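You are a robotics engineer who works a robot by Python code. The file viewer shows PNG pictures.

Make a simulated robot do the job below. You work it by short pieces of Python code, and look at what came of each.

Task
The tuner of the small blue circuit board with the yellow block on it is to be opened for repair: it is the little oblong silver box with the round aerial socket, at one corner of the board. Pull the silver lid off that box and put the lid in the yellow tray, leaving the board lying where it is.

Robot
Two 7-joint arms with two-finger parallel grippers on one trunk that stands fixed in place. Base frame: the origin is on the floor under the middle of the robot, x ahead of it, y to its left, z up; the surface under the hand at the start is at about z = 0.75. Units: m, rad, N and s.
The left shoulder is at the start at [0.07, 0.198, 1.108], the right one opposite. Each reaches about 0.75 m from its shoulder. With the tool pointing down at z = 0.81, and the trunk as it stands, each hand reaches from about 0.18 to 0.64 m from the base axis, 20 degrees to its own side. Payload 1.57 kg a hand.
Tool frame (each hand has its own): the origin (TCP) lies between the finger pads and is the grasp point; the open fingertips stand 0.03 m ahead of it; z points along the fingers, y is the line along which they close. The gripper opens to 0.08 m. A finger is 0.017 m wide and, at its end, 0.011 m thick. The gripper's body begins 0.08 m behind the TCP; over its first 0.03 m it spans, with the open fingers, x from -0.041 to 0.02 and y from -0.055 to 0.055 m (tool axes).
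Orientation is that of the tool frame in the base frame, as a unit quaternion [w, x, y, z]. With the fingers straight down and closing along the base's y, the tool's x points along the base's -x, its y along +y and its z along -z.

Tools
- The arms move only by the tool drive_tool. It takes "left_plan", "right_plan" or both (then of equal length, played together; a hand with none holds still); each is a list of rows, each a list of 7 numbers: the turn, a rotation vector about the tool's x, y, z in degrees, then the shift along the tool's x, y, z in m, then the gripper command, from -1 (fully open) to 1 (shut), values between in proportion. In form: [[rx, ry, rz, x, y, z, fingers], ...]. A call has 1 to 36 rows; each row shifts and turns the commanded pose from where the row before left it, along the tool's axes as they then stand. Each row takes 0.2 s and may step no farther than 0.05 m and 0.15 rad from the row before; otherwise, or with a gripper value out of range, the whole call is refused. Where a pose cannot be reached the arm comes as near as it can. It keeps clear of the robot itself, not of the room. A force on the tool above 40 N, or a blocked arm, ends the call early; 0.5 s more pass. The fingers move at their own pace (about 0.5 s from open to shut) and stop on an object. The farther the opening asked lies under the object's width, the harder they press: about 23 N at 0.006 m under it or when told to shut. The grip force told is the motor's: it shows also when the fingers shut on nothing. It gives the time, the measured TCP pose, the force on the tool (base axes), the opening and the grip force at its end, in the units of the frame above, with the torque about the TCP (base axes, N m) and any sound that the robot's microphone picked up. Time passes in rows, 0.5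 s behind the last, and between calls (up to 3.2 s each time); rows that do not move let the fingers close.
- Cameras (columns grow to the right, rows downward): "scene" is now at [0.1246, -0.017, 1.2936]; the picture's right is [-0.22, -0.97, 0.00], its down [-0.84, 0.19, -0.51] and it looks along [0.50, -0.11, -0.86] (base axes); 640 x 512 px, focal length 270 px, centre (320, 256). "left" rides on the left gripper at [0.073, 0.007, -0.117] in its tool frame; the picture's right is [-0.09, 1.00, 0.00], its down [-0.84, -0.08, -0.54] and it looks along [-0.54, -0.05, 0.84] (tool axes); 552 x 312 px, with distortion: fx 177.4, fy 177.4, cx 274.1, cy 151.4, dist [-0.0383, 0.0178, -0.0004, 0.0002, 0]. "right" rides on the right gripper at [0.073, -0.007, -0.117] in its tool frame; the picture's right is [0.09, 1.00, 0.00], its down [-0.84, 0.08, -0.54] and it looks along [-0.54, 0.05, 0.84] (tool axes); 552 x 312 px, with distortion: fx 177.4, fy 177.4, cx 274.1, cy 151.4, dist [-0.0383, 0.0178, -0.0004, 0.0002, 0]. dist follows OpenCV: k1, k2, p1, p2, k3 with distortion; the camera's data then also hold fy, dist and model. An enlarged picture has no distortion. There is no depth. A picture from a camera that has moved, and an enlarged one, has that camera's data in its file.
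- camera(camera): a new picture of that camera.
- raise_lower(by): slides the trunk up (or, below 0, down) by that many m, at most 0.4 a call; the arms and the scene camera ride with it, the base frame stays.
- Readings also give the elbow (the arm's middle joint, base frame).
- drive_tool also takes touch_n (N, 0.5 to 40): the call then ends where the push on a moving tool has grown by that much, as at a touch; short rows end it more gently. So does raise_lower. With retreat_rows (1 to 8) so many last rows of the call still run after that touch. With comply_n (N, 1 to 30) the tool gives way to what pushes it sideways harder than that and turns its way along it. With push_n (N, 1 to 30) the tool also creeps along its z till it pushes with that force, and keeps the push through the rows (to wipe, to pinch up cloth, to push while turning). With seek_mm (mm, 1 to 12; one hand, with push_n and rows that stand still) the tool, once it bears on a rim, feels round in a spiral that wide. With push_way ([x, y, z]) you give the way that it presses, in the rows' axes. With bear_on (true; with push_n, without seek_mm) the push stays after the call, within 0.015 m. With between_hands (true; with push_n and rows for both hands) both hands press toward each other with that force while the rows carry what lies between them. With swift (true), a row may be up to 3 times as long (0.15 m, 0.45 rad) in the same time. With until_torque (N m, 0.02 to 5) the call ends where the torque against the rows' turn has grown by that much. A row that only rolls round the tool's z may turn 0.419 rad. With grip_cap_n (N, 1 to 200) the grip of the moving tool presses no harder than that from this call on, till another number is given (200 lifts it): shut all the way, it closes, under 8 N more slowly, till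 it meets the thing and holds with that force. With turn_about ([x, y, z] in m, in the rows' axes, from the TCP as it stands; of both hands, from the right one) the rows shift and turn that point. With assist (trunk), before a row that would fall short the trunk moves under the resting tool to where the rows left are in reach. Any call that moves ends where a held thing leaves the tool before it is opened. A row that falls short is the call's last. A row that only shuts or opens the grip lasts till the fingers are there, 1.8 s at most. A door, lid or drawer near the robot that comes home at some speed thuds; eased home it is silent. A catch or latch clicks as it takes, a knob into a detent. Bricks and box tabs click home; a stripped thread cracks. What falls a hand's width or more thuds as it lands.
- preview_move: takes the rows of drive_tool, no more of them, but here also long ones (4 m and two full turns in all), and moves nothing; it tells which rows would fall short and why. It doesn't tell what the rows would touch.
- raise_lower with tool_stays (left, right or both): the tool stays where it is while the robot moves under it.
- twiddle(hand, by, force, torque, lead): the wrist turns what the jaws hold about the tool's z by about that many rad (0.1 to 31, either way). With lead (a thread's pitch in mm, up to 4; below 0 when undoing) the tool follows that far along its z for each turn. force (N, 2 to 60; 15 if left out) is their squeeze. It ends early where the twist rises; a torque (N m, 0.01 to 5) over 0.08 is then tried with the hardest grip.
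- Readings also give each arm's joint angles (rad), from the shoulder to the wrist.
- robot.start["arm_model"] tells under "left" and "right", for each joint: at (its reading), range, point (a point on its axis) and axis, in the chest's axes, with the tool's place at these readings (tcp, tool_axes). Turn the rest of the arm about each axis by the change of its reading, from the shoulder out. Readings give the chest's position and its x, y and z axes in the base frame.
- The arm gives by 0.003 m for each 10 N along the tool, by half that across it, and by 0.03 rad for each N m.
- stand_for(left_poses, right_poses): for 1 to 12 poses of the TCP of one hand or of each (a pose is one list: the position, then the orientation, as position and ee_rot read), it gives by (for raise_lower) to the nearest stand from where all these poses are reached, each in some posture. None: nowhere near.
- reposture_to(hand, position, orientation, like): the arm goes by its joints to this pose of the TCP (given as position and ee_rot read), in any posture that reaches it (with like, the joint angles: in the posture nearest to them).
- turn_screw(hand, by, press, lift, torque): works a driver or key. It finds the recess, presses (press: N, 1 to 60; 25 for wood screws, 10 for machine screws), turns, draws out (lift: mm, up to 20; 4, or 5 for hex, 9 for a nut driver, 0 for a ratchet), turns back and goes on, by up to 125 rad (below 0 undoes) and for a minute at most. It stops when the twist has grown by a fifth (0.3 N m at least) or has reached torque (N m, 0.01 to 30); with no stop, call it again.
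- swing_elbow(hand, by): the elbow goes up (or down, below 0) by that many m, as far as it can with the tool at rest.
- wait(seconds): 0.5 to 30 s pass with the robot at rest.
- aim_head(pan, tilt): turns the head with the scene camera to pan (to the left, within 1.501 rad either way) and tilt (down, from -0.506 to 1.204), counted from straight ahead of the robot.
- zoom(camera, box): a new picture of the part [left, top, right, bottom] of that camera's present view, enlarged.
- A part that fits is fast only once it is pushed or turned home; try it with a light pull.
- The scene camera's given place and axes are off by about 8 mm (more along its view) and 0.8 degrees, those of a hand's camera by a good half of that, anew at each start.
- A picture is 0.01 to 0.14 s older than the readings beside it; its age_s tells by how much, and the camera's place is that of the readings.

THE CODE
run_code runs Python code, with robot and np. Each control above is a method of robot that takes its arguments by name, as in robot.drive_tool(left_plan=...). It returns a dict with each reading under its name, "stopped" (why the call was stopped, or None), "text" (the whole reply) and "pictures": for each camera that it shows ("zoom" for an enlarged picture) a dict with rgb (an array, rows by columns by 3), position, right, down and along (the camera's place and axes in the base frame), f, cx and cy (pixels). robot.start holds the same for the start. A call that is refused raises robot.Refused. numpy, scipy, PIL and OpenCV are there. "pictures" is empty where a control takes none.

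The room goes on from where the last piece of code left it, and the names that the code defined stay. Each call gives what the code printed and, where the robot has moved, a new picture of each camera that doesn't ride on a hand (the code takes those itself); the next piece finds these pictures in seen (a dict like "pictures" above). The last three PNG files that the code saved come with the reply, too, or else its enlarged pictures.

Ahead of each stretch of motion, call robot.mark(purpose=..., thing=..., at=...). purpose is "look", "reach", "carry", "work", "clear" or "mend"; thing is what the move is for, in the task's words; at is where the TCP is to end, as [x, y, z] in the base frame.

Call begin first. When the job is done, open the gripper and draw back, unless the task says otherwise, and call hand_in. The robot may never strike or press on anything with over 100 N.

Request:
begin()

```text
The code runs in /workdir/runs/start0.
time: 0.0
left_position: [0.4454, 0.1095, 0.9678]
left_ee_rot: [0.0, 0.002, 1.0, 0.0]
left_wrist_force: [0.1, -0.4, 0.2]
left_torque: [0.0, 0.04, -0.01]
left_width: 0.0797
left_grip_force: 0.1
left_joint angles: [1.613, 0.703, -1.4, 1.539, -1.546, 1.768, -2.302]
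left_elbow: [0.2764, 0.3369, 1.1207]
right_position: [0.4076, -0.2719, 0.9935]
right_ee_rot: [0.0, 0.0, 1.0, 0.0]
right_wrist_force: [-0.4, -0.1, -0.1]
right_torque: [-0.02, 0.02, -0.05]
right_width: 0.0801
right_grip_force: 0.1
right_joint angles: [-0.353, 2.196, 0.319, 1.745, -1.007, 1.386, -2.808]
right_elbow: [0.1483, -0.3964, 1.2371]
trunk travel left (down, up): [-0.681, 0.259]
chest position: [0.0027, -0.0007, 1.1077]
chest axes: [[1.0, -0.0002, -0.0026], [0.0002, 1.0, 0.0005], [0.0026, -0.0005, 1.0]]
head pan, tilt: [-0.225, 1.031]
at 0 s; pictures: scene
```

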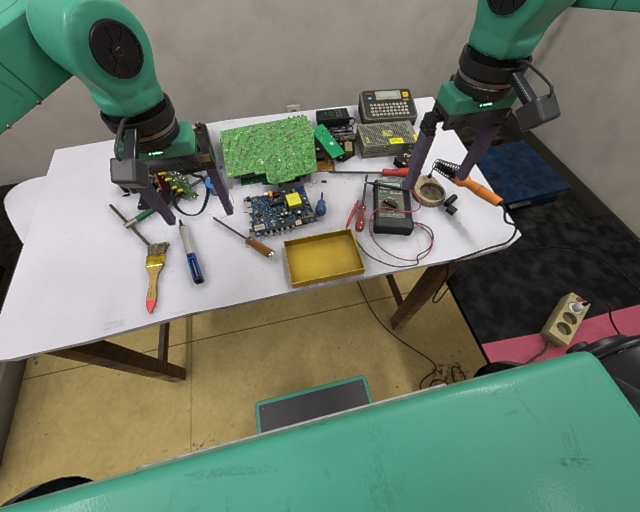

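```python
from PIL import Image
import json
def save(p,name):
    Image.fromarray(p['rgb']).save(name)
z=robot.zoom(camera='scene',box=[230,170,340,258])
print(z['text'])
p=z['pictures']['zoom']; print({k:v for k,v in p.items() if k!='rgb'}, p['rgb'].shape)
save(p,'a.png')
l=robot.camera(camera='left'); r=robot.camera(camera='right')
print(l['text']); 
save(l['pictures']['left'],'l.png'); save(r['pictures']['right'],'r.png')
print({k:v for k,v in l['pictures']['left'].items() if k!='rgb'})
print(robot.start.keys())
print(robot.start['arm_model'])
```

```text
5.82 times; it has an f, cx and cy of its own
{'position': array([ 0.1246, -0.017 ,  1.2936]), 'right': array([-2.235e-01, -9.747e-01,  1.000e-04]), 'down': array([-0.8379,  0.1921, -0.5109]), 'along': array([ 0.498 , -0.1143, -0.8596]), 'f': 1570.8, 'cx': 523.6, 'cy': 500.4, 'age_s': 0.045} (512, 640, 3)
taken
{'position': array([0.3723, 0.1181, 1.084 ]), 'right': array([ 9.400e-02,  9.956e-01, -4.000e-04]), 'down': array([ 0.8369, -0.0789,  0.5417]), 'along': array([ 0.5392, -0.0513, -0.8406]), 'f': 177.4, 'cx': 274.1, 'cy': 151.4, 'fy': 177.4, 'dist': array([-0.0383,  0.0178, -0.0004,  0.0002,  0.    ]), 'model': 'radial', 'age_s': 0.014}
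dict_keys(['stopped', 'text', 'time', 'left_position', 'left_ee_rot', 'left_wrist_force', 'left_torque', 'left_width', 'left_grip_force', 'left_joint angles', 'left_elbow', 'right_position', 'right_ee_rot', 'right_wrist_force', 'right_torque', 'right_width', 'right_grip_force', 'right_joint angles', 'right_elbow', 'trunk travel left (down, up)', 'chest position', 'chest axes', 'head pan, tilt', 'pictures', 'arm_model'])
{'left': {'at': [1.61321, 0.70302, -1.4001, 1.53903, -1.54549, 1.76872, -2.30122], 'range': [[-1.15192, 2.96706], [-0.40143, 2.56563], [-2.56563, 2.56563], [0.03491, 2.51327], [-2.86234, 2.86234], [-2.00713, 2.00713], [-3.00197, 3.00197]], 'point': [[0.0671, 0.1341, 0.0004], [0.0671, 0.1989, 0.0004], [0.1242, 0.2474, 0.0029], [0.275, 0.3396, 0.0144], [0.3552, 0.2915, 0.0334], [0.4389, 0.1115, 0.072], [0.4392, 0.1115, 0.017]], 'axis': [[0.0, -1.0, 0.0005], [-0.045, 0.0005, 0.999], [-0.7621, -0.6466, -0.034], [0.1542, -0.1301, -0.9794], [-0.6528, 0.7307, -0.1998], [0.7453, 0.6667, 0.0029], [-0.0043, 0.0004, 1.0]], 'slides': [False, False, False, False, False, False, False], 'tcp': [0.4399, 0.1114, -0.138], 'tool_axes': [[-1.0, 0.0007, -0.0043], [0.0007, 1.0, -0.0004], [0.0043, -0.0004, -1.0]]}, 'right': {'at': [-0.35291, 2.19545, 0.31974, 1.74463, -1.00793, 1.38579, -2.80841], 'range': [[-1.15192, 2.96706], [-0.40143, 2.56563], [-2.56563, 2.56563], [0.03491, 2.51327], [-2.86234, 2.86234], [-2.00713, 2.00713], [-3.00197, 3.00197]], 'point': [[0.0671, -0.133, 0.0005], [0.0671, -0.1978, 0.0006], [0.0822, -0.2586, 0.0418], [0.1445, -0.3953, 0.1355], [0.2395, -0.3873, 0.1337], [0.401, -0.2707, 0.0986], [0.4012, -0.2707, 0.0436]], 'axis': [[0.0, -1.0, 0.0005], [-0.9392, 0.0002, 0.3433], [0.2007, -0.8109, 0.5497], [-0.0309, 0.5556, 0.8309], [0.9296, 0.3213, -0.1803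], [-0.327, 0.945, -0.0018], [0.0041, -0.0005, -1.0]], 'slides': [False, False, False, False, False, False, False], 'tcp': [0.4019, -0.2708, -0.1114], 'tool_axes': [[-1.0, 0.0, -0.0041], [0.0, 1.0, -0.0005], [0.0041, -0.0005, -1.0]]}}
at 0 s; pictures: a.png, l.png, r.png
```

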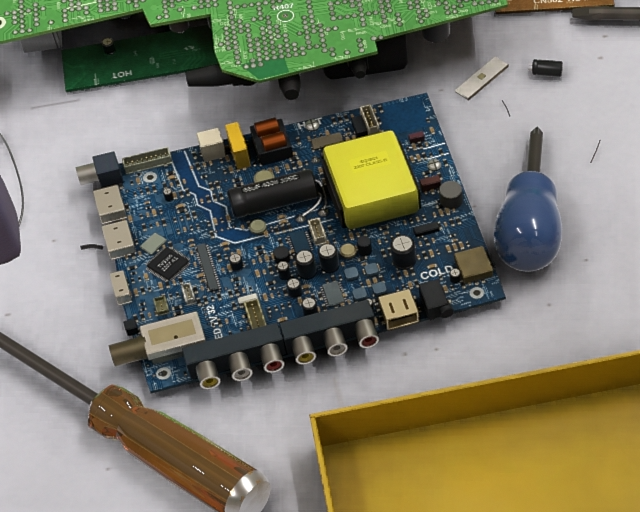

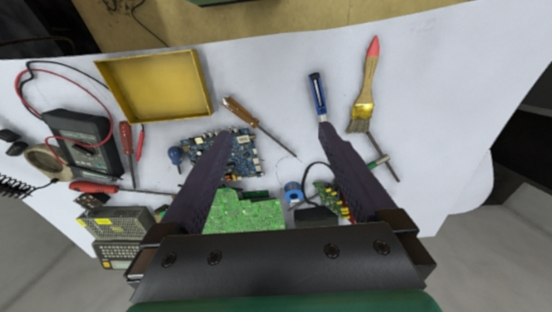

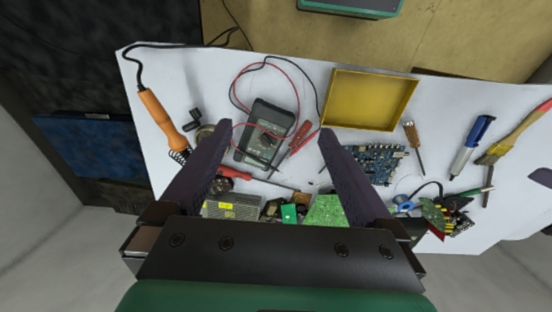

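```python
zs=robot.zoom(camera='scene',box=[240,214,280,246])['pictures']['zoom']
save(zs,'a.png')
zl=robot.zoom(camera='left',box=[205,115,285,175])['pictures']['zoom']
save(zl,'l.png')
zr=robot.zoom(camera='right',box=[350,130,430,190])['pictures']['zoom']
save(zr,'r.png')
for p in (zs,zl,zr): print({k:v for k,v in p.items() if k!='rgb'}, p['rgb'].shape)
z0=z['pictures']['zoom']
```

```text
{'position': array([ 0.1246, -0.017 ,  1.2936]), 'right': array([-2.235e-01, -9.747e-01,  1.000e-04]), 'down': array([-0.8379,  0.1921, -0.5109]), 'along': array([ 0.498 , -0.1143, -0.8596]), 'f': 4319.6, 'cx': 1280.0, 'cy': 672.0, 'age_s': 0.045} (512, 640, 3)
{'position': array([0.3723, 0.1181, 1.084 ]), 'right': array([ 9.400e-02,  9.956e-01, -4.000e-04]), 'down': array([ 0.8369, -0.0789,  0.5417]), 'along': array([ 0.5392, -0.0513, -0.8406]), 'f': 924.2, 'cx': 428.7, 'cy': 190.8, 'age_s': 0.014} (315, 552, 3)
{'position': array([ 0.3337, -0.2772,  1.1105]), 'right': array([-9.290e-02,  9.957e-01, -5.000e-04]), 'down': array([0.8369, 0.0783, 0.5416]), 'along': array([ 0.5392,  0.0498, -0.8407]), 'f': 911.4, 'cx': -328.8, 'cy': 111.8, 'age_s': 0.023} (315, 552, 3)
at 0 s; pictures: a.png, l.png, r.png
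```

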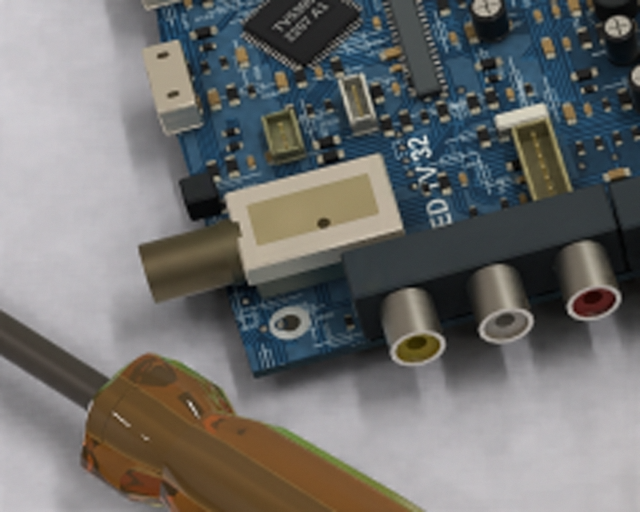

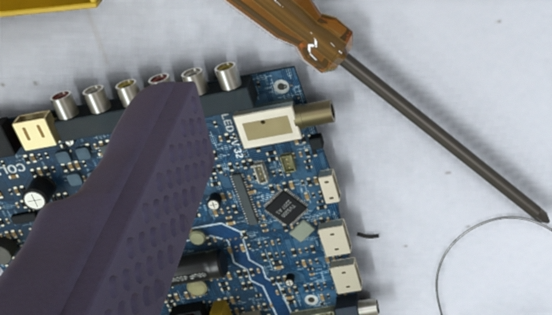

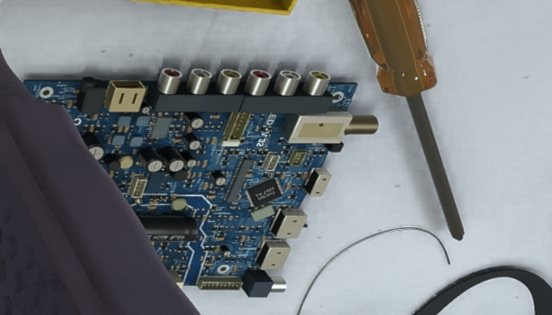

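```python
def ray(p,u,v):
    d=np.array(p['along'])+np.array(p['right'])*(u-p['cx'])/p['f']+np.array(p['down'])*(v-p['cy'])/p['f']
    return np.array(p['position']),d/np.linalg.norm(d)
def tri(*obs):
    A=np.zeros((3,3));b=np.zeros(3);R=[]
    for p,u,v in obs:
        o,d=ray(p,u,v);M=np.eye(3)-np.outer(d,d);A+=M;b+=M@o;R.append((o,M))
    x=np.linalg.solve(A,b)
    return x,[round(np.linalg.norm(M@(x-o))*1000,1) for o,M in R]
def onz(p,u,v,z):
    o,d=ray(p,u,v);return o+d*(z-o[2])/d[2]
def proj(p,X):
    d=np.array(X)-p['position'];zz=d@p['along'];return np.array([p['cx']+p['f']*(d@p['right'])/zz,p['cy']+p['f']*(d@p['down'])/zz])
np.set_printoptions(precision=4,suppress=True)
pts={'FL':[(225,196),(301,136),(343,137)],'FR':[(381,154),(240,146),(290,137)],'NR':[(403,226),(233,112),(299,115)],'NL':[(247,270),(292,102),(352,116)],'hole':[(323,222),(262,122),(321,125)],'mount':[(290,323),(282,87),(338,97)]}
for k,(a,b,c) in pts.items():
    print(k,tri((zs,*a),(zl,*b),(zr,*c)),tri((zl,*b),(zr,*c)),tri((zs,*a),(zl,*b)))
z2=robot.zoom(camera='left',box=[232,126,262,146])['pictures']['zoom'];save(z2,'l.png')
z3=robot.zoom(camera='right',box=[385,138,415,158])['pictures']['zoom'];save(z3,'r.png')
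z4=robot.zoom(camera='scene',box=[200,150,400,310])['pictures']['zoom'];save(z4,'a.png')
```

```text
FL (array([0.5432, 0.0507, 0.7681]), [np.float64(2.7), np.float64(1.7), np.float64(4.1)]) (array([0.5427, 0.0514, 0.7663]), [np.float64(2.8), np.float64(2.8)]) (array([0.5462, 0.0507, 0.7672]), [np.float64(0.9), np.float64(0.9)])
FR (array([0.5452, 0.0264, 0.7685]), [np.float64(2.8), np.float64(1.5), np.float64(4.1)]) (array([0.5446, 0.0268, 0.7668]), [np.float64(2.7), np.float64(2.7)]) (array([0.5474, 0.0264, 0.7691]), [np.float64(0.9), np.float64(0.9)])
NR (array([0.5326, 0.0255, 0.7667]), [np.float64(2.8), np.float64(1.1), np.float64(2.6)]) (array([0.5321, 0.0264, 0.7648]), [np.float64(1.3), np.float64(1.3)]) (array([0.5344, 0.0255, 0.7663]), [np.float64(1.7), np.float64(1.7)])
NL (array([0.5303, 0.0492, 0.7668]), [np.float64(2.3), np.float64(1.0), np.float64(2.1)]) (array([0.5299, 0.0501, 0.7653]), [np.float64(1.1), np.float64(1.1)]) (array([0.5319, 0.0492, 0.7663]), [np.float64(1.4), np.float64(1.4)])
hole (array([0.5362, 0.0368, 0.768 ]), [np.float64(1.8), np.float64(1.2), np.float64(2.7)]) (array([0.5359, 0.0374, 0.7668]), [np.float64(1.8), np.float64(1.8)]) (array([0.5386, 0.0366, 0.7668]), [np.float64(0.7), np.float64(0.7)])
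mount (array([0.526 , 0.0451, 0.759 ]), [np.float64(1.7), np.float64(1.6), np.float64(2.6)]) (array([0.5258, 0.0459, 0.7579]), [np.float64(2.0), np.float64(2.0)]) (array([0.5294, 0.0448, 0.7559]), [np.float64(0.5), np.float64(0.5)])
at 0 s; pictures: l.png, r.png, a.png
```

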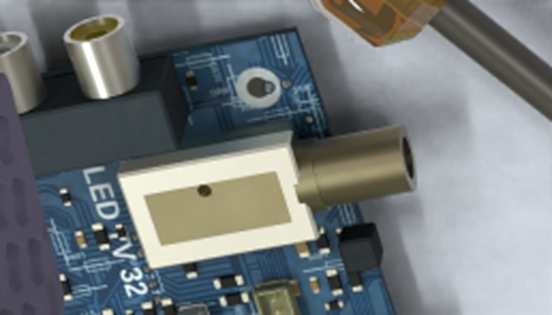

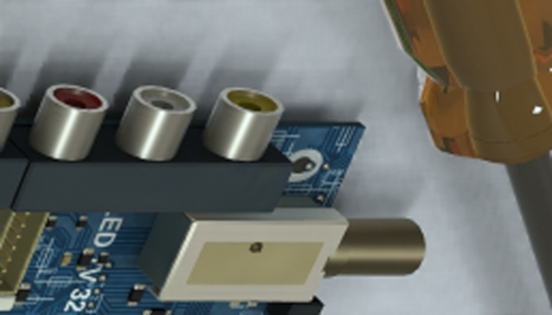

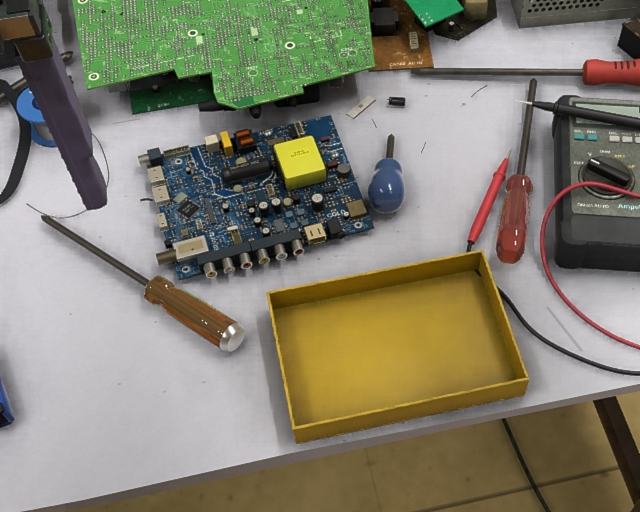

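```python
g1=robot.zoom(camera='scene',box=[390,30,590,190])['pictures']['zoom'];save(g1,'r.png')
g2=robot.zoom(camera='scene',box=[90,100,250,228])['pictures']['zoom'];save(g2,'l.png')
zb=robot.zoom(camera='scene',box=[244,192,304,240])['pictures']['zoom']
Image.fromarray(zb['rgb']).resize((1280,1024),Image.BICUBIC).save('a.png')
```

```text
at 0 s; pictures: r.png, l.png, a.png
```

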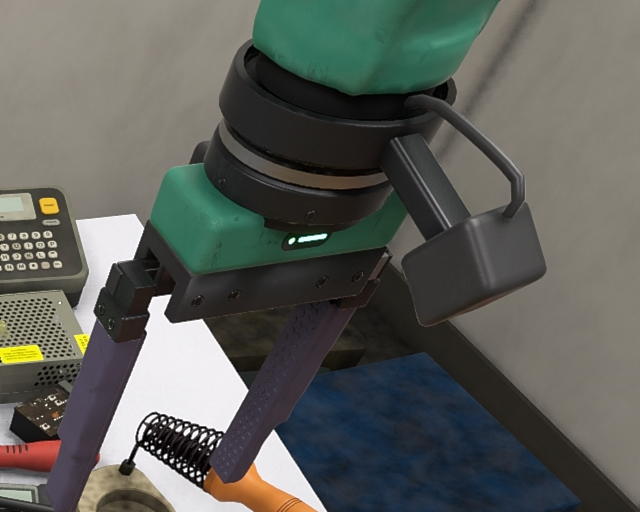

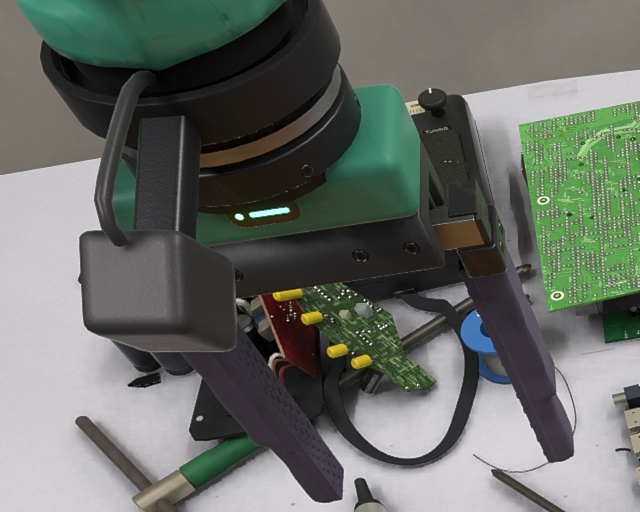

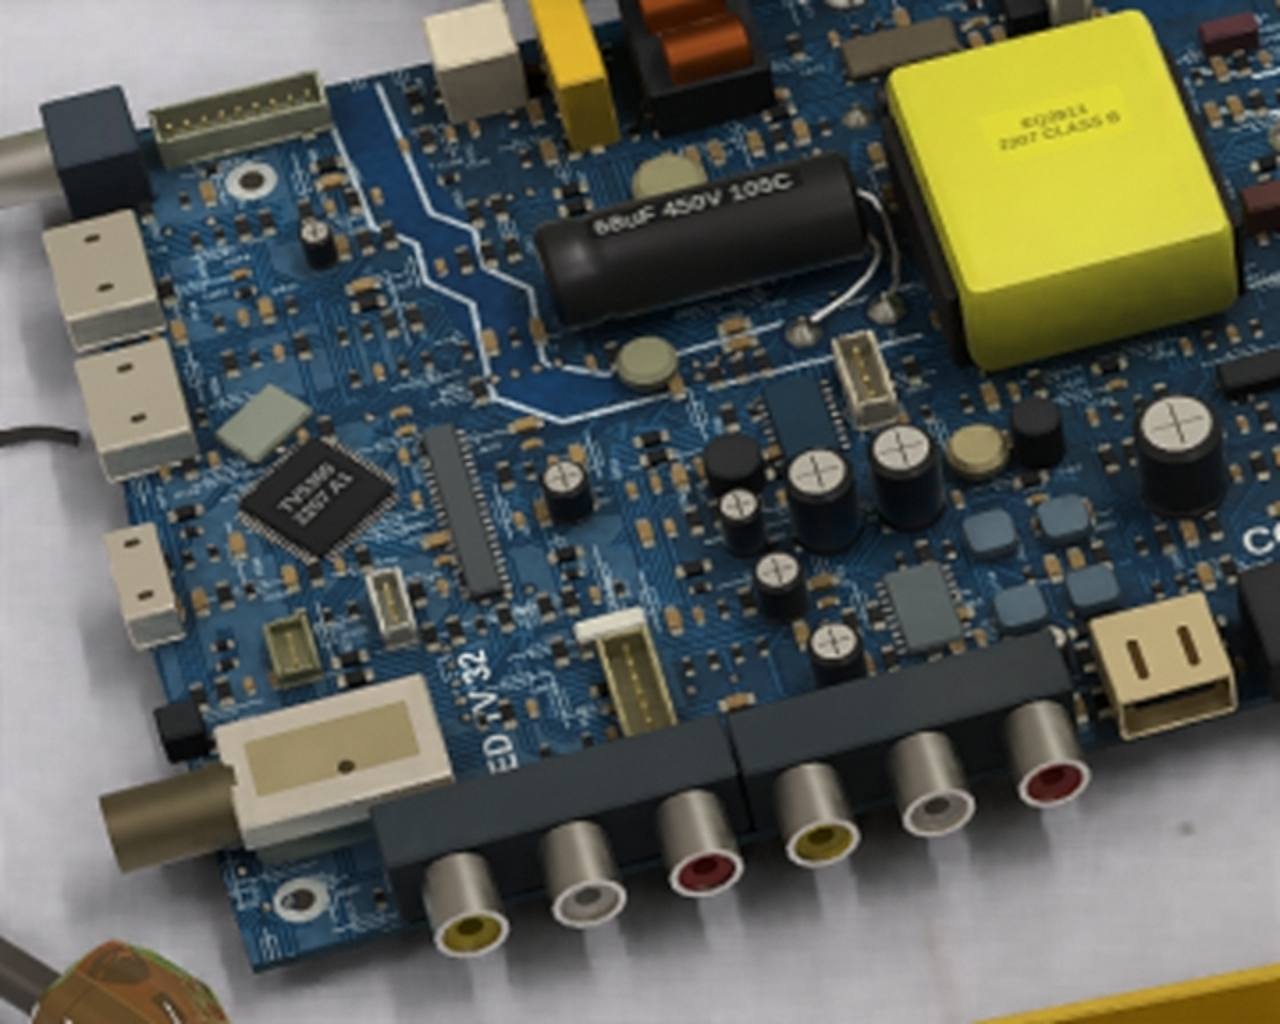

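```python
import cv2
def up(p,name,s=2):
    h,w=p['rgb'].shape[:2]
    Image.fromarray(p['rgb']).resize((int(w*s),int(h*s)),Image.BICUBIC).save(name)
zr2=robot.zoom(camera='right',box=[350,140,414,176])['pictures']['zoom'];up(zr2,'r.png')
zl2=robot.zoom(camera='left',box=[222,123,272,151])['pictures']['zoom'];up(zl2,'l.png')
zl3=robot.zoom(camera='left',box=[165,125,245,180])['pictures']['zoom'];up(zl3,'a.png')
```

```text
at 0 s; pictures: r.png, l.png, a.png
```

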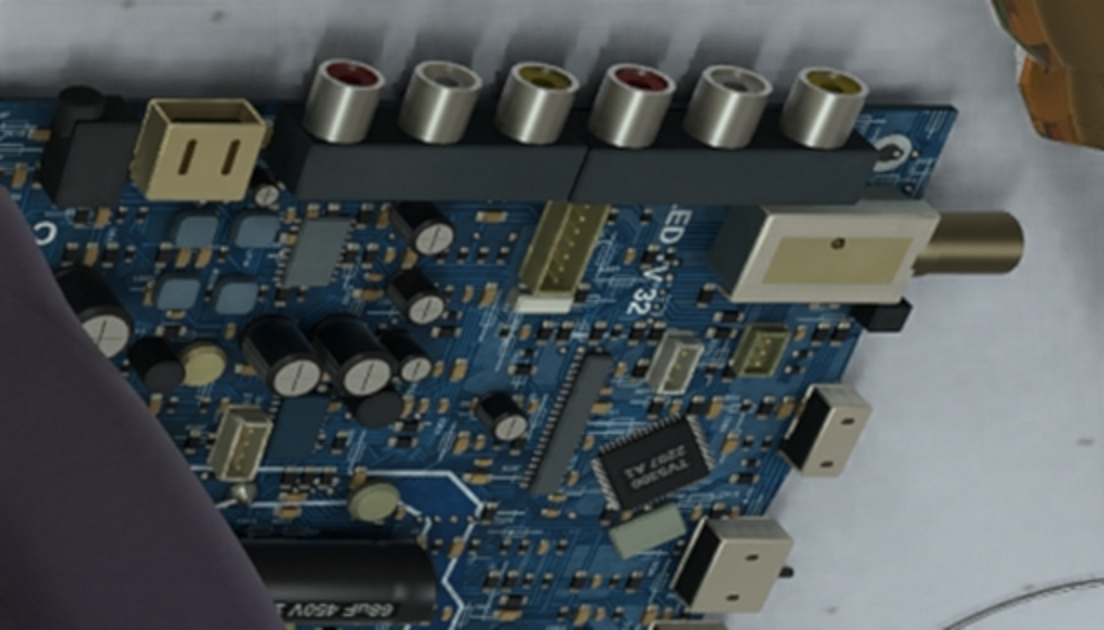

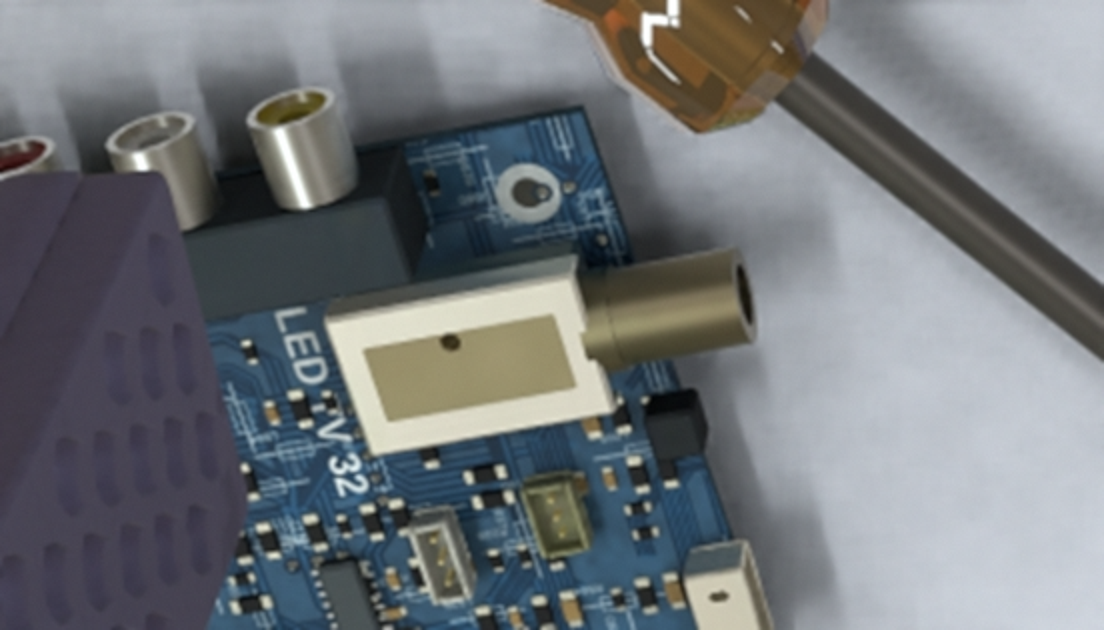

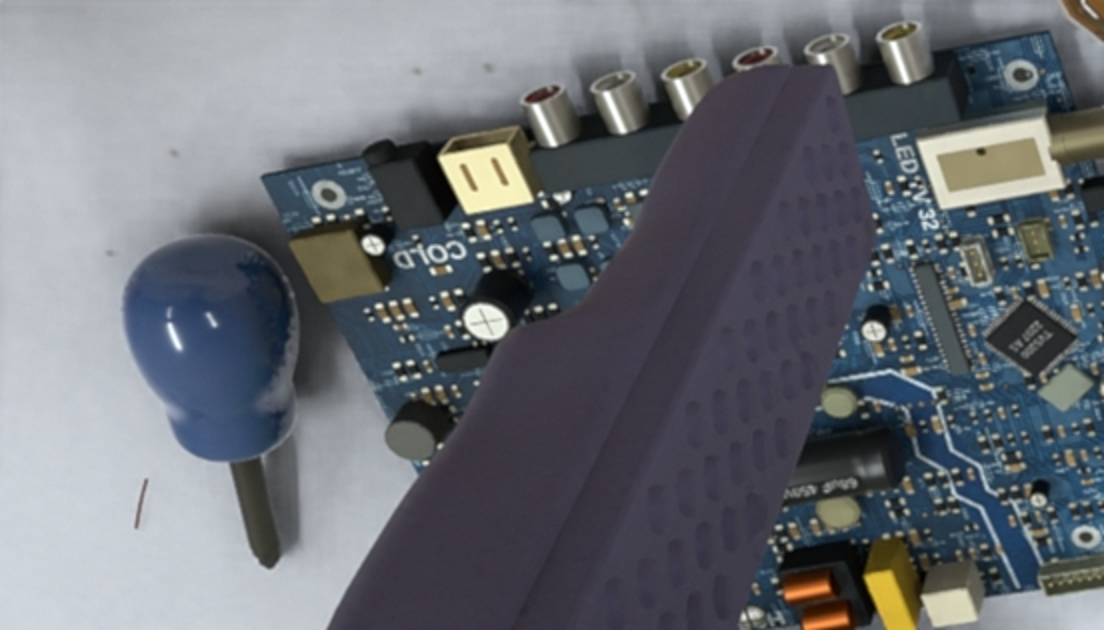

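```python
from scipy.optimize import least_squares
from scipy.spatial.transform import Rotation as Rot
obs={}
def add(p,cam,s,d):
    for k,(u,v) in d.items(): obs.setdefault(k,[]).append((p,cam,u/s,v/s))
add(zb,0,2,dict(FL=(215,728),FR=(421,673),NR=(452,770),NL=(245,826),hole=(346,766),mNL=(302,899),mFL=(252,180),bNL=(253,966),chip=(318,499),c1=(563,477),c2=(313,233),cb=(1177,422),rFL=(369,808),rNL=(386,866),rMF=(726,713),rMN=(742,768),rFR=(1050,627),rNR=(1070,680),uFL=(1086,620),uFR=(1203,592),uNR=(1233,675),uNL=(1117,708),disc=(646,358),h1=(131,542),h2=(145,595),k1=(817,471),k2=(901,447),k3=(776,570),k4=(833,640),k5=(738,505),con1=(289,642),con2=(389,597)))
add(zr2,2,2,dict(FL=(904,303),FR=(733,302),NR=(768,224),NL=(939,225),hole=(838,243),mNL=(888,153),bNL=(957,108),chip=(652,462),c1=(510,426),cb=(105,333),rFL=(861,203),rNL=(883,150),rMF=(570,199),rMN=(588,148),rFR=(293,196),rNR=(308,143),uFL=(250,199),uFR=(148,198),uNR=(163,121),uNL=(267,123),disc=(376,503),h1=(826,464),h2=(847,421),k1=(367,376),k2=(297,377),k3=(426,309),k4=(434,238),k5=(414,367),con1=(765,354),con2=(682,369)))
add(zl2,1,2,dict(FL=(613,410),FR=(372,455),NR=(326,318),NL=(575,274),hole=(450,342),mNL=(528,193),bNL=(584,109),rFL=(411,279),rNL=(383,194),h2=(718,596),con1=(556,519),con2=(439,561)))
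add(zl3,1,2,dict(chip=(1031,337),c1=(874,331),c2=(1038,499),cb=(486,320),uFL=(534,203),uFR=(467,213),uNR=(438,156),uNL=(507,146),disc=(838,403),mFL=(1086,537),mNR=(328,194),bNR=(261,177)))
add(z0,0,1,dict(mNR=(476,293),bNR=(506,298)))
def corr(p,c):
    q=dict(p);R=Rot.from_rotvec(c[3:]).as_matrix()
    q['position']=p['position']+c[:3]
    for k in('right','down','along'):q[k]=R@p[k]
    return q
keys=list(obs)
X0=np.array([tri(*[(p,u,v) for p,c,u,v in obs[k]])[0] for k in keys])
sig=np.array([[.006]*3+[.01]*3,[.003]*3+[.006]*3,[.003]*3+[.006]*3])
def res(x):
    C=x[:18].reshape(3,6);X=x[18:].reshape(-1,3);r=list((C/sig).ravel())
    for k,P in zip(keys,X):
        for p,c,u,v in obs[k]:
            r+=list((proj(corr(p,C[c]),P)-[u,v])/p['f']/0.0005)
    return np.array(r)
s=least_squares(res,np.r_[np.zeros(18),X0.ravel()],x_scale=0.001)
C=s.x[:18].reshape(3,6);X=dict(zip(keys,s.x[18:].reshape(-1,3)))
print(C, np.sqrt(np.mean(s.fun[18:]**2)))
e=X['bNL']-X['bNR'];yaw=np.arctan2(-e[0],e[1]);print(np.degrees(yaw),np.linalg.norm(e))
e=X['rNL']-X['rNR'];print(np.degrees(np.arctan2(-e[0],e[1])))
L0=np.mean([X[k] for k in('FL','FR','NR','NL')],0);print(L0)
Rb=Rot.from_rotvec([0,0,yaw]).as_matrix()
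for k in keys: print(k,X[k],np.round(Rb.T@(X[k]-L0)*1000,1))
```

```text
[[ 0.0041  0.004  -0.0089  0.0021  0.0043 -0.0048]
 [-0.0012  0.001   0.0005  0.006   0.0056 -0.0088]
 [ 0.0001 -0.002   0.0017 -0.0047 -0.006   0.0104]] 0.6754058278020458
5.211640874021681 0.1528090792712748
5.6368686732477675
[0.5379 0.0399 0.7644]
FL [0.5433 0.0523 0.765 ] [ 6.6 11.9  0.6]
FR [0.5461 0.0288 0.7644] [  7.2 -11.8   0. ]
NR [0.5322 0.0273 0.764 ] [ -6.8 -12.   -0.3]
NL [0.5299 0.051  0.7641] [-6.9 11.8 -0.3]
hole [0.5349 0.0385 0.7645] [-3.1 -1.1  0.2]
mNL [0.5249 0.0465 0.7552] [-12.3   7.8  -9.1]
mFL [0.6317 0.0401 0.7561] [93.5 -8.3 -8.3]
bNL [0.5173 0.0531 0.7545] [-19.3  15.   -9.8]
chip [0.5808 0.038  0.756 ] [42.6 -5.8 -8.4]
c1 [0.5729 0.0094 0.7613] [ 32.2 -33.5  -3.1]
c2 [0.6166 0.0334 0.7615] [ 77.8 -13.6  -2.9]
cb [ 0.5586 -0.0602  0.7681] [  11.6 -101.6    3.7]
rFL [0.5271 0.0367 0.7664] [-11.   -2.2   2. ]
rNL [0.5187 0.0358 0.766 ] [-19.4  -2.3   1.6]
rMF [ 0.5304 -0.0039  0.7669] [-11.4 -42.9   2.5]
rMN [ 0.5227 -0.0045  0.7662] [-19.2 -42.8   1.8]
rFR [ 0.5346 -0.0413  0.766 ] [-10.6 -80.6   1.6]
rNR [ 0.5265 -0.0423  0.7656] [-18.8 -80.8   1.2]
uFL [ 0.5372 -0.0455  0.7635] [ -8.5 -84.9  -0.8]
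uFR [ 0.5388 -0.0591  0.7625] [ -8.1 -98.6  -1.9]
uNR [ 0.5271 -0.0608  0.7614] [-19.9 -99.3  -3. ]
uNL [ 0.5256 -0.047   0.7623] [-20.1 -85.4  -2.1]
disc [ 0.5907 -0.0024  0.7588] [ 48.7 -46.9  -5.5]
h1 [0.5748 0.0593 0.7611] [38.6 16.  -3.3]
h2 [0.5668 0.0582 0.7614] [30.4 15.6 -3. ]
k1 [ 0.5628 -0.0192  0.7666] [ 19.4 -61.1   2.2]
k2 [ 0.5639 -0.0292  0.7667] [ 19.7 -71.1   2.3]
k3 [ 0.5532 -0.0124  0.7622] [ 10.5 -53.4  -2.1]
k4 [ 0.5407 -0.0172  0.7634] [ -2.4 -57.   -1. ]
k5 [ 0.5636 -0.0096  0.762 ] [ 21.1 -51.6  -2.4]
con1 [0.5584 0.0433 0.7583] [20.8  1.6 -6.1]
con2 [0.5613 0.0313 0.7595] [ 22.6 -10.6  -4.9]
mNR [ 0.5352 -0.087   0.7561] [ -14.1 -126.1   -8.3]
bNR [ 0.5312 -0.0991  0.7544] [ -19.3 -137.8  -10. ]
at 0 s; pictures: none, as the robot has not moved
```

```python
def q2R(q): return Rot.from_quat([q[1],q[2],q[3],q[0]]).as_matrix()
def R2q(R):
    q=Rot.from_matrix(R).as_quat();return [q[3],q[0],q[1],q[2]]
st=robot.start
def pose(r,h): return np.array(r[h+'_position']),q2R(r[h+'_ee_rot'])
pL,RL=pose(st,'left');pR,RR=pose(st,'right')
def on_tool_y(p,u,v,P,R,y):
    o,d=ray(p,u,v);o=R.T@(o-P);d=R.T@d;return o+d*(y-o[1])/d[1]
for uv in[(835,68),(875,243),(620,515),(770,520)]:
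    print(on_tool_y(zl3,uv[0]/2,uv[1]/2,pL,RL,-0.03985),on_tool_y(corr(zl3,C[1]),uv[0]/2,uv[1]/2,pL,RL,-0.03985))
def rows_through(P,R,poses,grips):
    out=[]
    for (p,r),g in zip(poses,grips):
        out.append([*np.degrees(Rot.from_matrix(R.T@r).as_rotvec()),*(R.T@(p-P)),float(g)]);P,R=p,r
    return [[float(a) for a in r] for r in out]
def interp(P,R,P1,R1,n,ease=True):
    rv=Rot.from_matrix(R.T@R1).as_rotvec();o=[]
    for i in range(1,n+1):
        t=i/n
        if ease: t=0.5*t+0.5*(3*t*t-2*t**3)
        o.append((P+(P1-P)*t,R@Rot.from_rotvec(rv*t).as_matrix()))
    return o
yaw=np.radians(5.5);Rb=Rot.from_rotvec([0,0,yaw]).as_matrix()
Rdown=np.diag([-1.,1,-1])
def Rz(a): return Rot.from_rotvec([0,0,np.radians(a)]).as_matrix()
def B(x,y,z): return L0+Rb@np.array([x,y,z])/1000
for a in(95.5,-84.5):
    ps=interp(pL,RL,B(0,8,26),Rz(a)@Rdown,18)
    print(a,robot.preview_move(left_plan=rows_through(pL,RL,ps,[-1]*18))['text'])
print(tri((corr(zl3,C[1]),141/2,503/2),(corr(z0,C[0]),596,151)), tri((corr(zl3,C[1]),488/2,67/2),(corr(zr2,C[2]),216/2,16/2),(corr(zb,C[0]),1187/2,829/2)))
f1=robot.zoom(camera='left',box=[140,105,420,263])['pictures']['zoom'];up(f1,'l.png')
```

```text
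[ 0.0039 -0.0398  0.0329] [ 0.0046 -0.0398  0.037 ]
[-0.0123 -0.0398  0.0319] [-0.0119 -0.0398  0.0356]
[ 0.004  -0.0398 -0.0255] [ 0.0048 -0.0398 -0.0236]
[-0.0123 -0.0398 -0.0059] [-0.0116 -0.0398 -0.0036]
95.5 every row is in reach
-84.5 left hand would fall short: row 9, 10, 11, 12, 13, 14, 15, 16, 17, 18 (row 9: joint 7 at its end (1 is at the shoulder); short by 0.015 m and 0.105 rad; another posture of the arm reaches the last pose; with assist the robot looks for a place from which the rows are in reach)
(array([ 0.6069, -0.1583,  0.7495]), [np.float64(0.3), np.float64(0.3)]) (array([ 0.5161, -0.0523,  0.7491]), [np.float64(0.2), np.float64(0.3), np.float64(0.1)])
at 0 s; pictures: scene, l.png
```

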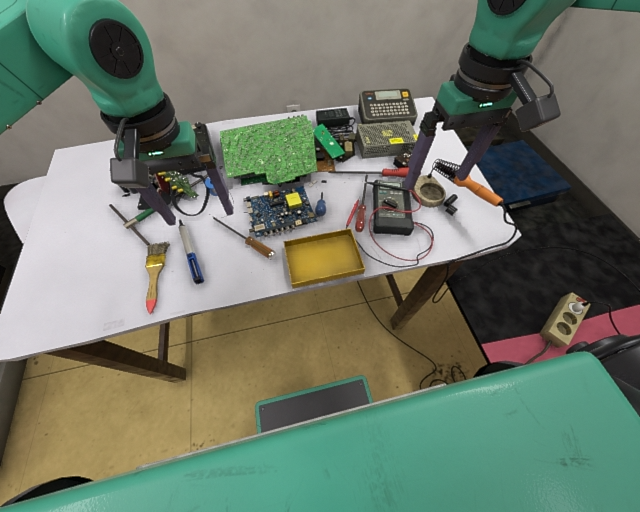

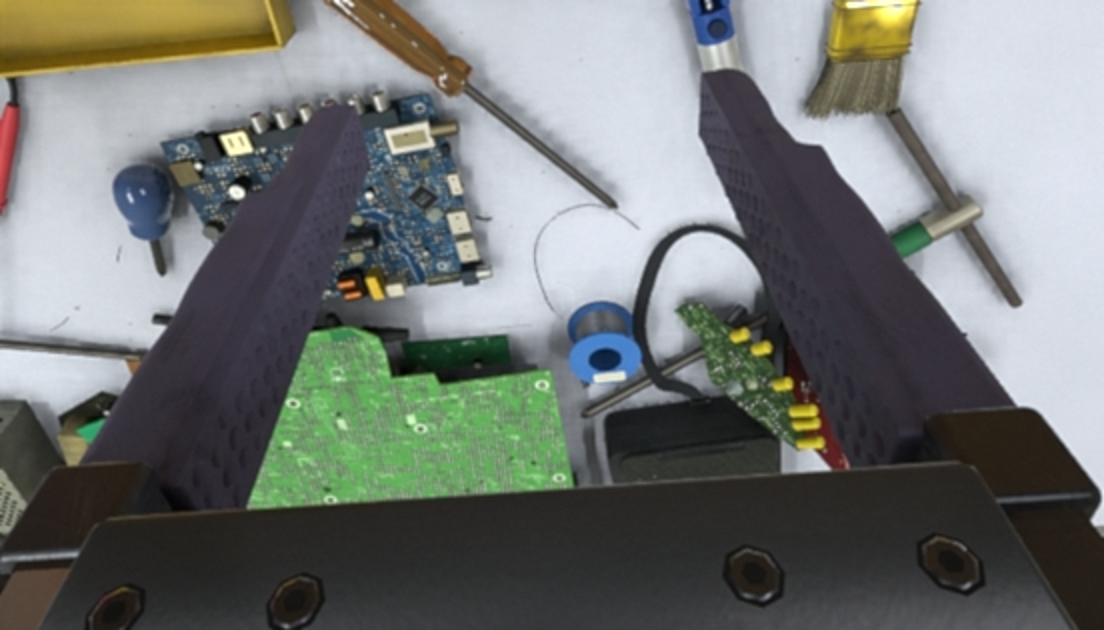

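```python
import itertools
def boxpts(lo,hi,step=0.004):
    ax=[np.linspace(a,b,max(2,int((b-a)/step)+1)) for a,b in zip(lo,hi)]
    G=np.stack(np.meshgrid(*ax,indexing='ij'),-1).reshape(-1,3)
    n=(np.isclose(G,lo)|np.isclose(G,hi)).sum(1)
    return G[n>=1],G[n>=2]
def cyl(r,z0,z1):
    a=np.linspace(0,2*np.pi,60);zz=np.linspace(z0,z1,max(2,int(abs(z1-z0)/.004)))
    G=np.array([[r*np.cos(t),r*np.sin(t),z] for z in zz for t in a]);return G,np.r_[G[:60],G[-60:]]
def handmodel(h,w):
    s=1 if h=='left' else -1
    cp=np.array([0.073,0.007*s,-0.117]);Rc=np.array([[-0.093*s,0.9956,0],[-0.8369,-0.0785*s,-0.5417],[-0.5392,-0.05*s,0.8406]]).T
    parts=[boxpts([-0.041,-0.05,-0.13],[0.02,0.05,-0.08]),cyl(0.036,-0.13,-0.155),cyl(0.043,-0.155,-0.25)]
    a,b=boxpts([-0.023,-0.023,-0.028],[0.023,0.023,0.0]);parts.append((a@Rc.T+cp,b@Rc.T+cp))
    parts.append(boxpts([0.04,-0.012,-0.175],[0.10,0.012,-0.14]))
    for sg in(1,-1):
        for (z0_,z1_,t) in((0.0,0.03,0.011),(-0.08,0.0,0.016)):
            y=sorted([sg*w/2,sg*(w/2+t)]);parts.append(boxpts([-0.0085,y[0],z0_],[0.0085,y[1],z1_],0.002))
    return np.concatenate([p[0] for p in parts]),np.concatenate([p[1] for p in parts])
def overlay(p,P,name,s=2,col=(255,255,0)):
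    im=cv2.resize(p['rgb'],None,fx=s,fy=s,interpolation=cv2.INTER_CUBIC)
    for x in P:
        u=proj(p,x)*s;cv2.circle(im,(int(round(u[0])),int(round(u[1]))),1,col,-1)
    Image.fromarray(im).save(name)
overlay(corr(g1,C[0]),handmodel('right',.08)[1]@RR.T+pR,'r.png',1.5)
overlay(corr(g2,C[0]),handmodel('left',.08)[1]@RL.T+pL,'l.png',1.5)
def topview(p,z,xr,yr,sc,name,grid=10):
    xs=np.arange(xr[1],xr[0],-1/sc);ys=np.arange(yr[1],yr[0],-1/sc)
    XX,YY=np.meshgrid(xs,ys,indexing='ij');P=L0+(np.stack([XX,YY,np.full_like(XX,z)],-1)/1000)@Rb.T
    d=P-p['position'];zz=d@p['along']
    im=cv2.remap(p['rgb'],(p['cx']+p['f']*(d@p['right'])/zz-.5).astype('f4'),(p['cy']+p['f']*(d@p['down'])/zz-.5).astype('f4'),cv2.INTER_CUBIC)
    o=im.copy()
    for x in range(int(np.ceil(xr[0]/grid))*grid,xr[1],grid):
        v=int((xr[1]-x)*sc);cv2.line(o,(0,v),(o.shape[1],v),(255,0,0),1);cv2.putText(im,str(x),(0,v),0,.45,(255,0,0),1)
    for y in range(int(np.ceil(yr[0]/grid))*grid,yr[1],grid):
        u=int((yr[1]-y)*sc);cv2.line(o,(u,0),(u,o.shape[0]),(255,0,0),1);cv2.putText(im,str(y),(u,12),0,.45,(255,0,0),1)
    Image.fromarray(cv2.addWeighted(im,.7,o,.3,0)).save(name)
topview(corr(z0,C[0]),-9,(-50,120),(-150,50),6,'a.png')
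```

```text
at 0 s; pictures: r.png, l.png, a.png
```

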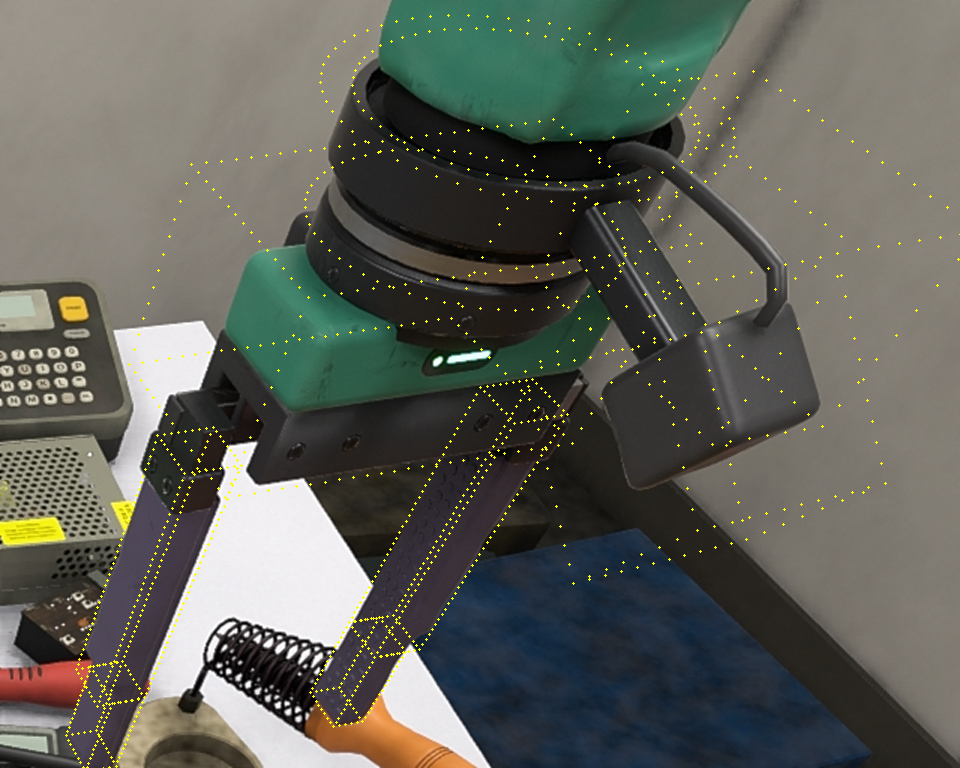

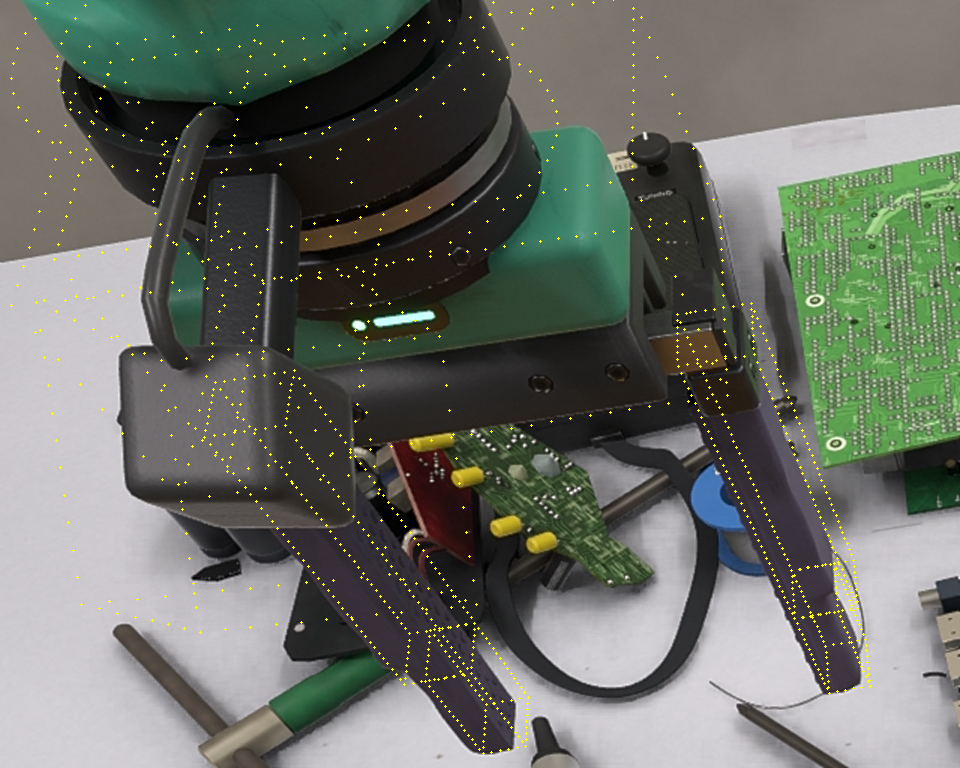

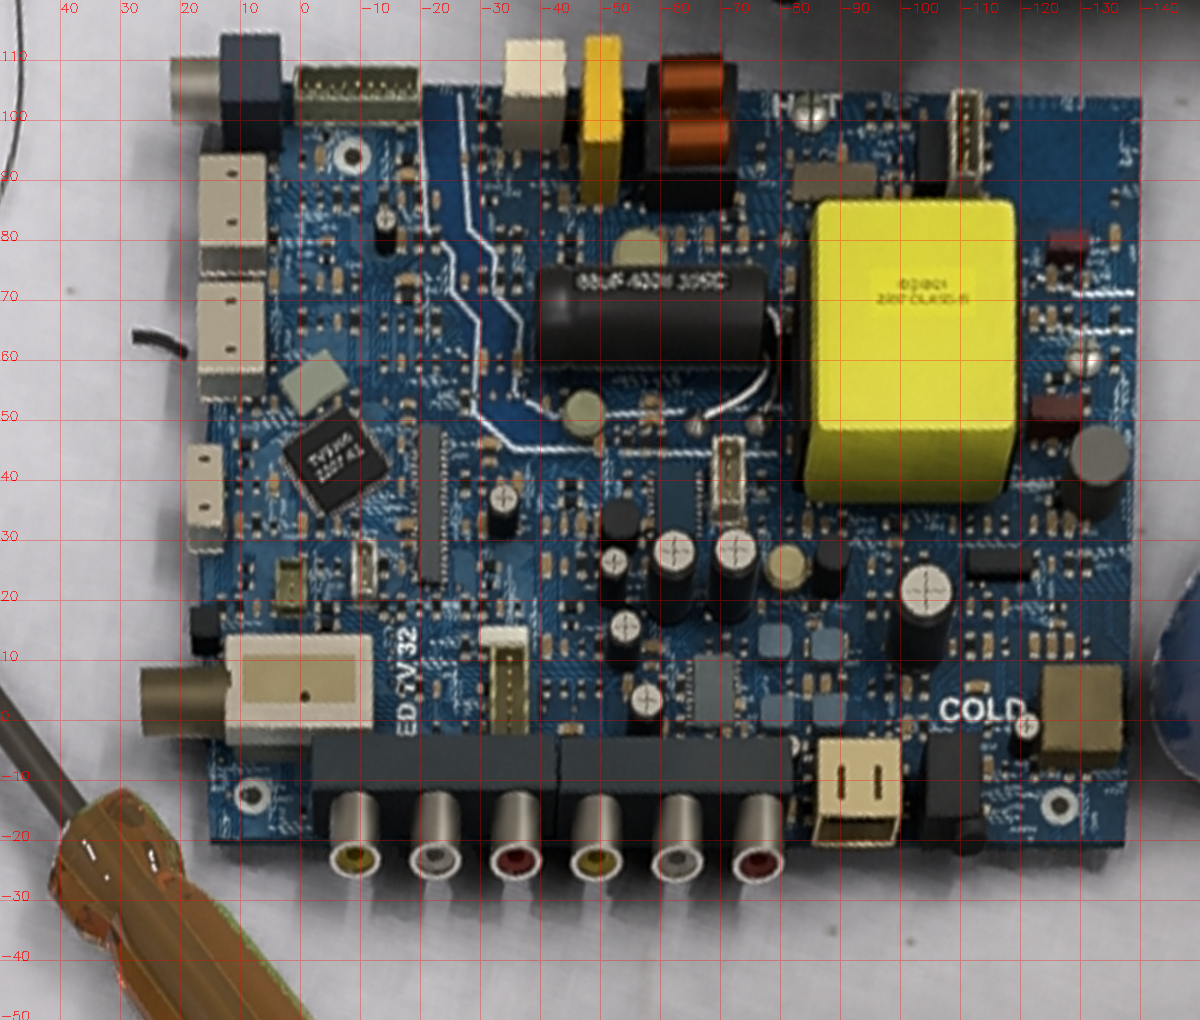

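```python
from scipy.spatial import cKDTree
def handmodel(h,w):
    s=1 if h=='left' else -1
    cp=np.array([0.073,0.007*s,-0.117]);Rc=np.array([[-0.093*s,0.9956,0],[-0.8369,-0.0785*s,-0.5417],[-0.5392,-0.05*s,0.8406]]).T
    parts=[boxpts([-0.041,-0.047,-0.12],[0.02,0.047,-0.08]),cyl(0.036,-0.12,-0.15),cyl(0.043,-0.15,-0.25)]
    a,b=boxpts([-0.015,-0.015,-0.028],[0.015,0.015,0.0]);parts.append((a@Rc.T+cp,b@Rc.T+cp))
    parts.append(boxpts([0.04,-0.012,-0.17],[0.085,0.012,-0.135]))
    for sg in(1,-1):
        for (z0_,z1_,t) in((0.0,0.03,0.012),(-0.08,0.0,0.018)):
            y=sorted([sg*w/2,sg*(w/2+t)]);parts.append(boxpts([-0.011,y[0],z0_],[0.0085,y[1],z1_],0.002))
    return np.concatenate([p[0] for p in parts]),np.concatenate([p[1] for p in parts])
RLg=Rz(95.5)@Rdown
TL=cKDTree(handmodel('left',.022)[0]@RLg.T+B(0,8,26))
MR=handmodel('right',0)[0]
def rpose(spot,th,az=0,roll=0):
    R=Rz(5.5+az)@Rot.from_rotvec([np.radians(th),0,0]).as_matrix()@Rz(roll)@Rdown
    cs=np.array([[0,y,0.03] for y in(-.011,.011)])@R.T
    c=cs[np.argmin(cs[:,2])]
    return B(*spot)-c,R
for spot in[(38,-21,-7.5),(-12,-55,2),(50,-89,6)]:
    for th in(20,25,30,35,40,45,50,55):
        p,R=rpose(spot,th)
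        d=TL.query(MR@R.T+p)[0]
        print(spot,th,round(d.min()*1000),round(d[MR[:,2]<-0.06].min()*1000),end=' | ')
    print()
for spot,th in[((38,-21,-7.5),50),((50,-89,6),35),((50,-89,6),30)]:
    p,R=rpose(spot,th);print(p,R[:,2])
    print(robot.preview_move(right_plan=rows_through(pR,RR,interp(pR,RR,p,R,16),[1]*16),left_plan=rows_through(pL,RL,interp(pL,RL,B(0,8,26),RLg,16),[.4]*16))['text'])
zy=robot.zoom(camera='right',box=[320,140,420,196])['pictures']['zoom'];up(zy,'r.png')
def toB(P): return np.round(Rb.T@(np.array(P)-L0)*1000,1)
cb=corr(zb,C[0])
b=onz(cb,1236/2,308/2,L0[2]-.009);print('base',toB(b))
for h in(3,5,7,9): print(h,[toB(onz(cb,u/2,v/2,L0[2]+h/1000)) for u,v in[(1234,222),(964,293),(884,70),(1143,8)]])
```

```text
(38, -21, -7.5) 20 1 1 | (38, -21, -7.5) 25 0 0 | (38, -21, -7.5) 30 0 0 | (38, -21, -7.5) 35 3 3 | (38, -21, -7.5) 40 7 10 | (38, -21, -7.5) 45 8 11 | (38, -21, -7.5) 50 9 18 | (38, -21, -7.5) 55 10 28 | 
(-12, -55, 2) 20 1 1 | (-12, -55, 2) 25 1 1 | (-12, -55, 2) 30 0 0 | (-12, -55, 2) 35 1 1 | (-12, -55, 2) 40 9 9 | (-12, -55, 2) 45 19 19 | (-12, -55, 2) 50 29 29 | (-12, -55, 2) 55 40 40 | 
(50, -89, 6) 20 19 19 | (50, -89, 6) 25 24 24 | (50, -89, 6) 30 28 28 | (50, -89, 6) 35 34 34 | (50, -89, 6) 40 42 42 | (50, -89, 6) 45 51 51 | (50, -89, 6) 50 60 60 | (50, -89, 6) 55 70 70 | 
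[0.5792 0.0068 0.7846] [-0.0734  0.7625 -0.6428]
right hand would fall short: row 9, 10, 11, 12, 13, 14, 15, 16 (row 9: joint 1, 7 at its end (1 is at the shoulder); short by 0.027 m and 0.07 rad; the last pose is in reach with the trunk moved by -0.05 m; with assist the robot looks for a place from which the rows are in reach)
[ 0.597  -0.0521  0.8013] [-0.055   0.5709 -0.8192]
right hand would fall short: row 9, 10, 11, 12, 13, 14, 15, 16 (row 9: joint 1, 7 at its end (1 is at the shoulder); short by 0.007 m and 0.017 rad; the last pose is in reach with the trunk moved by -0.05 m; with assist the robot looks for a place from which the rows are in reach)
[ 0.5967 -0.0494  0.8019] [-0.0479  0.4977 -0.866 ]
right hand would fall short: row 10, 11, 12, 13, 14, 15, 16 (row 10: joint 1, 2, 7 at its end (1 is at the shoulder); short by 0.019 m and 0.035 rad; the last pose is in reach with the trunk moved by -0.05 m; with assist the robot looks for a place from which the rows are in reach)
base [  36.4 -116.    -9. ]
3 [array([  39. , -117.3,    3. ]), array([ 38.7, -84.2,   3. ]), array([ 75.5, -84.4,   3. ]), array([  75.1, -116.6,    3. ])]
5 [array([  37.2, -116.9,    5. ]), array([ 36.9, -83.9,   5. ]), array([ 73.6, -84.1,   5. ]), array([  73.2, -116.2,    5. ])]
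7 [array([  35.5, -116.5,    7. ]), array([ 35.2, -83.6,   7. ]), array([ 71.7, -83.8,   7. ]), array([  71.3, -115.8,    7. ])]
9 [array([  33.7, -116.1,    9. ]), array([ 33.4, -83.4,   9. ]), array([ 69.8, -83.5,   9. ]), array([  69.5, -115.4,    9. ])]
at 0 s; pictures: scene, r.png
```

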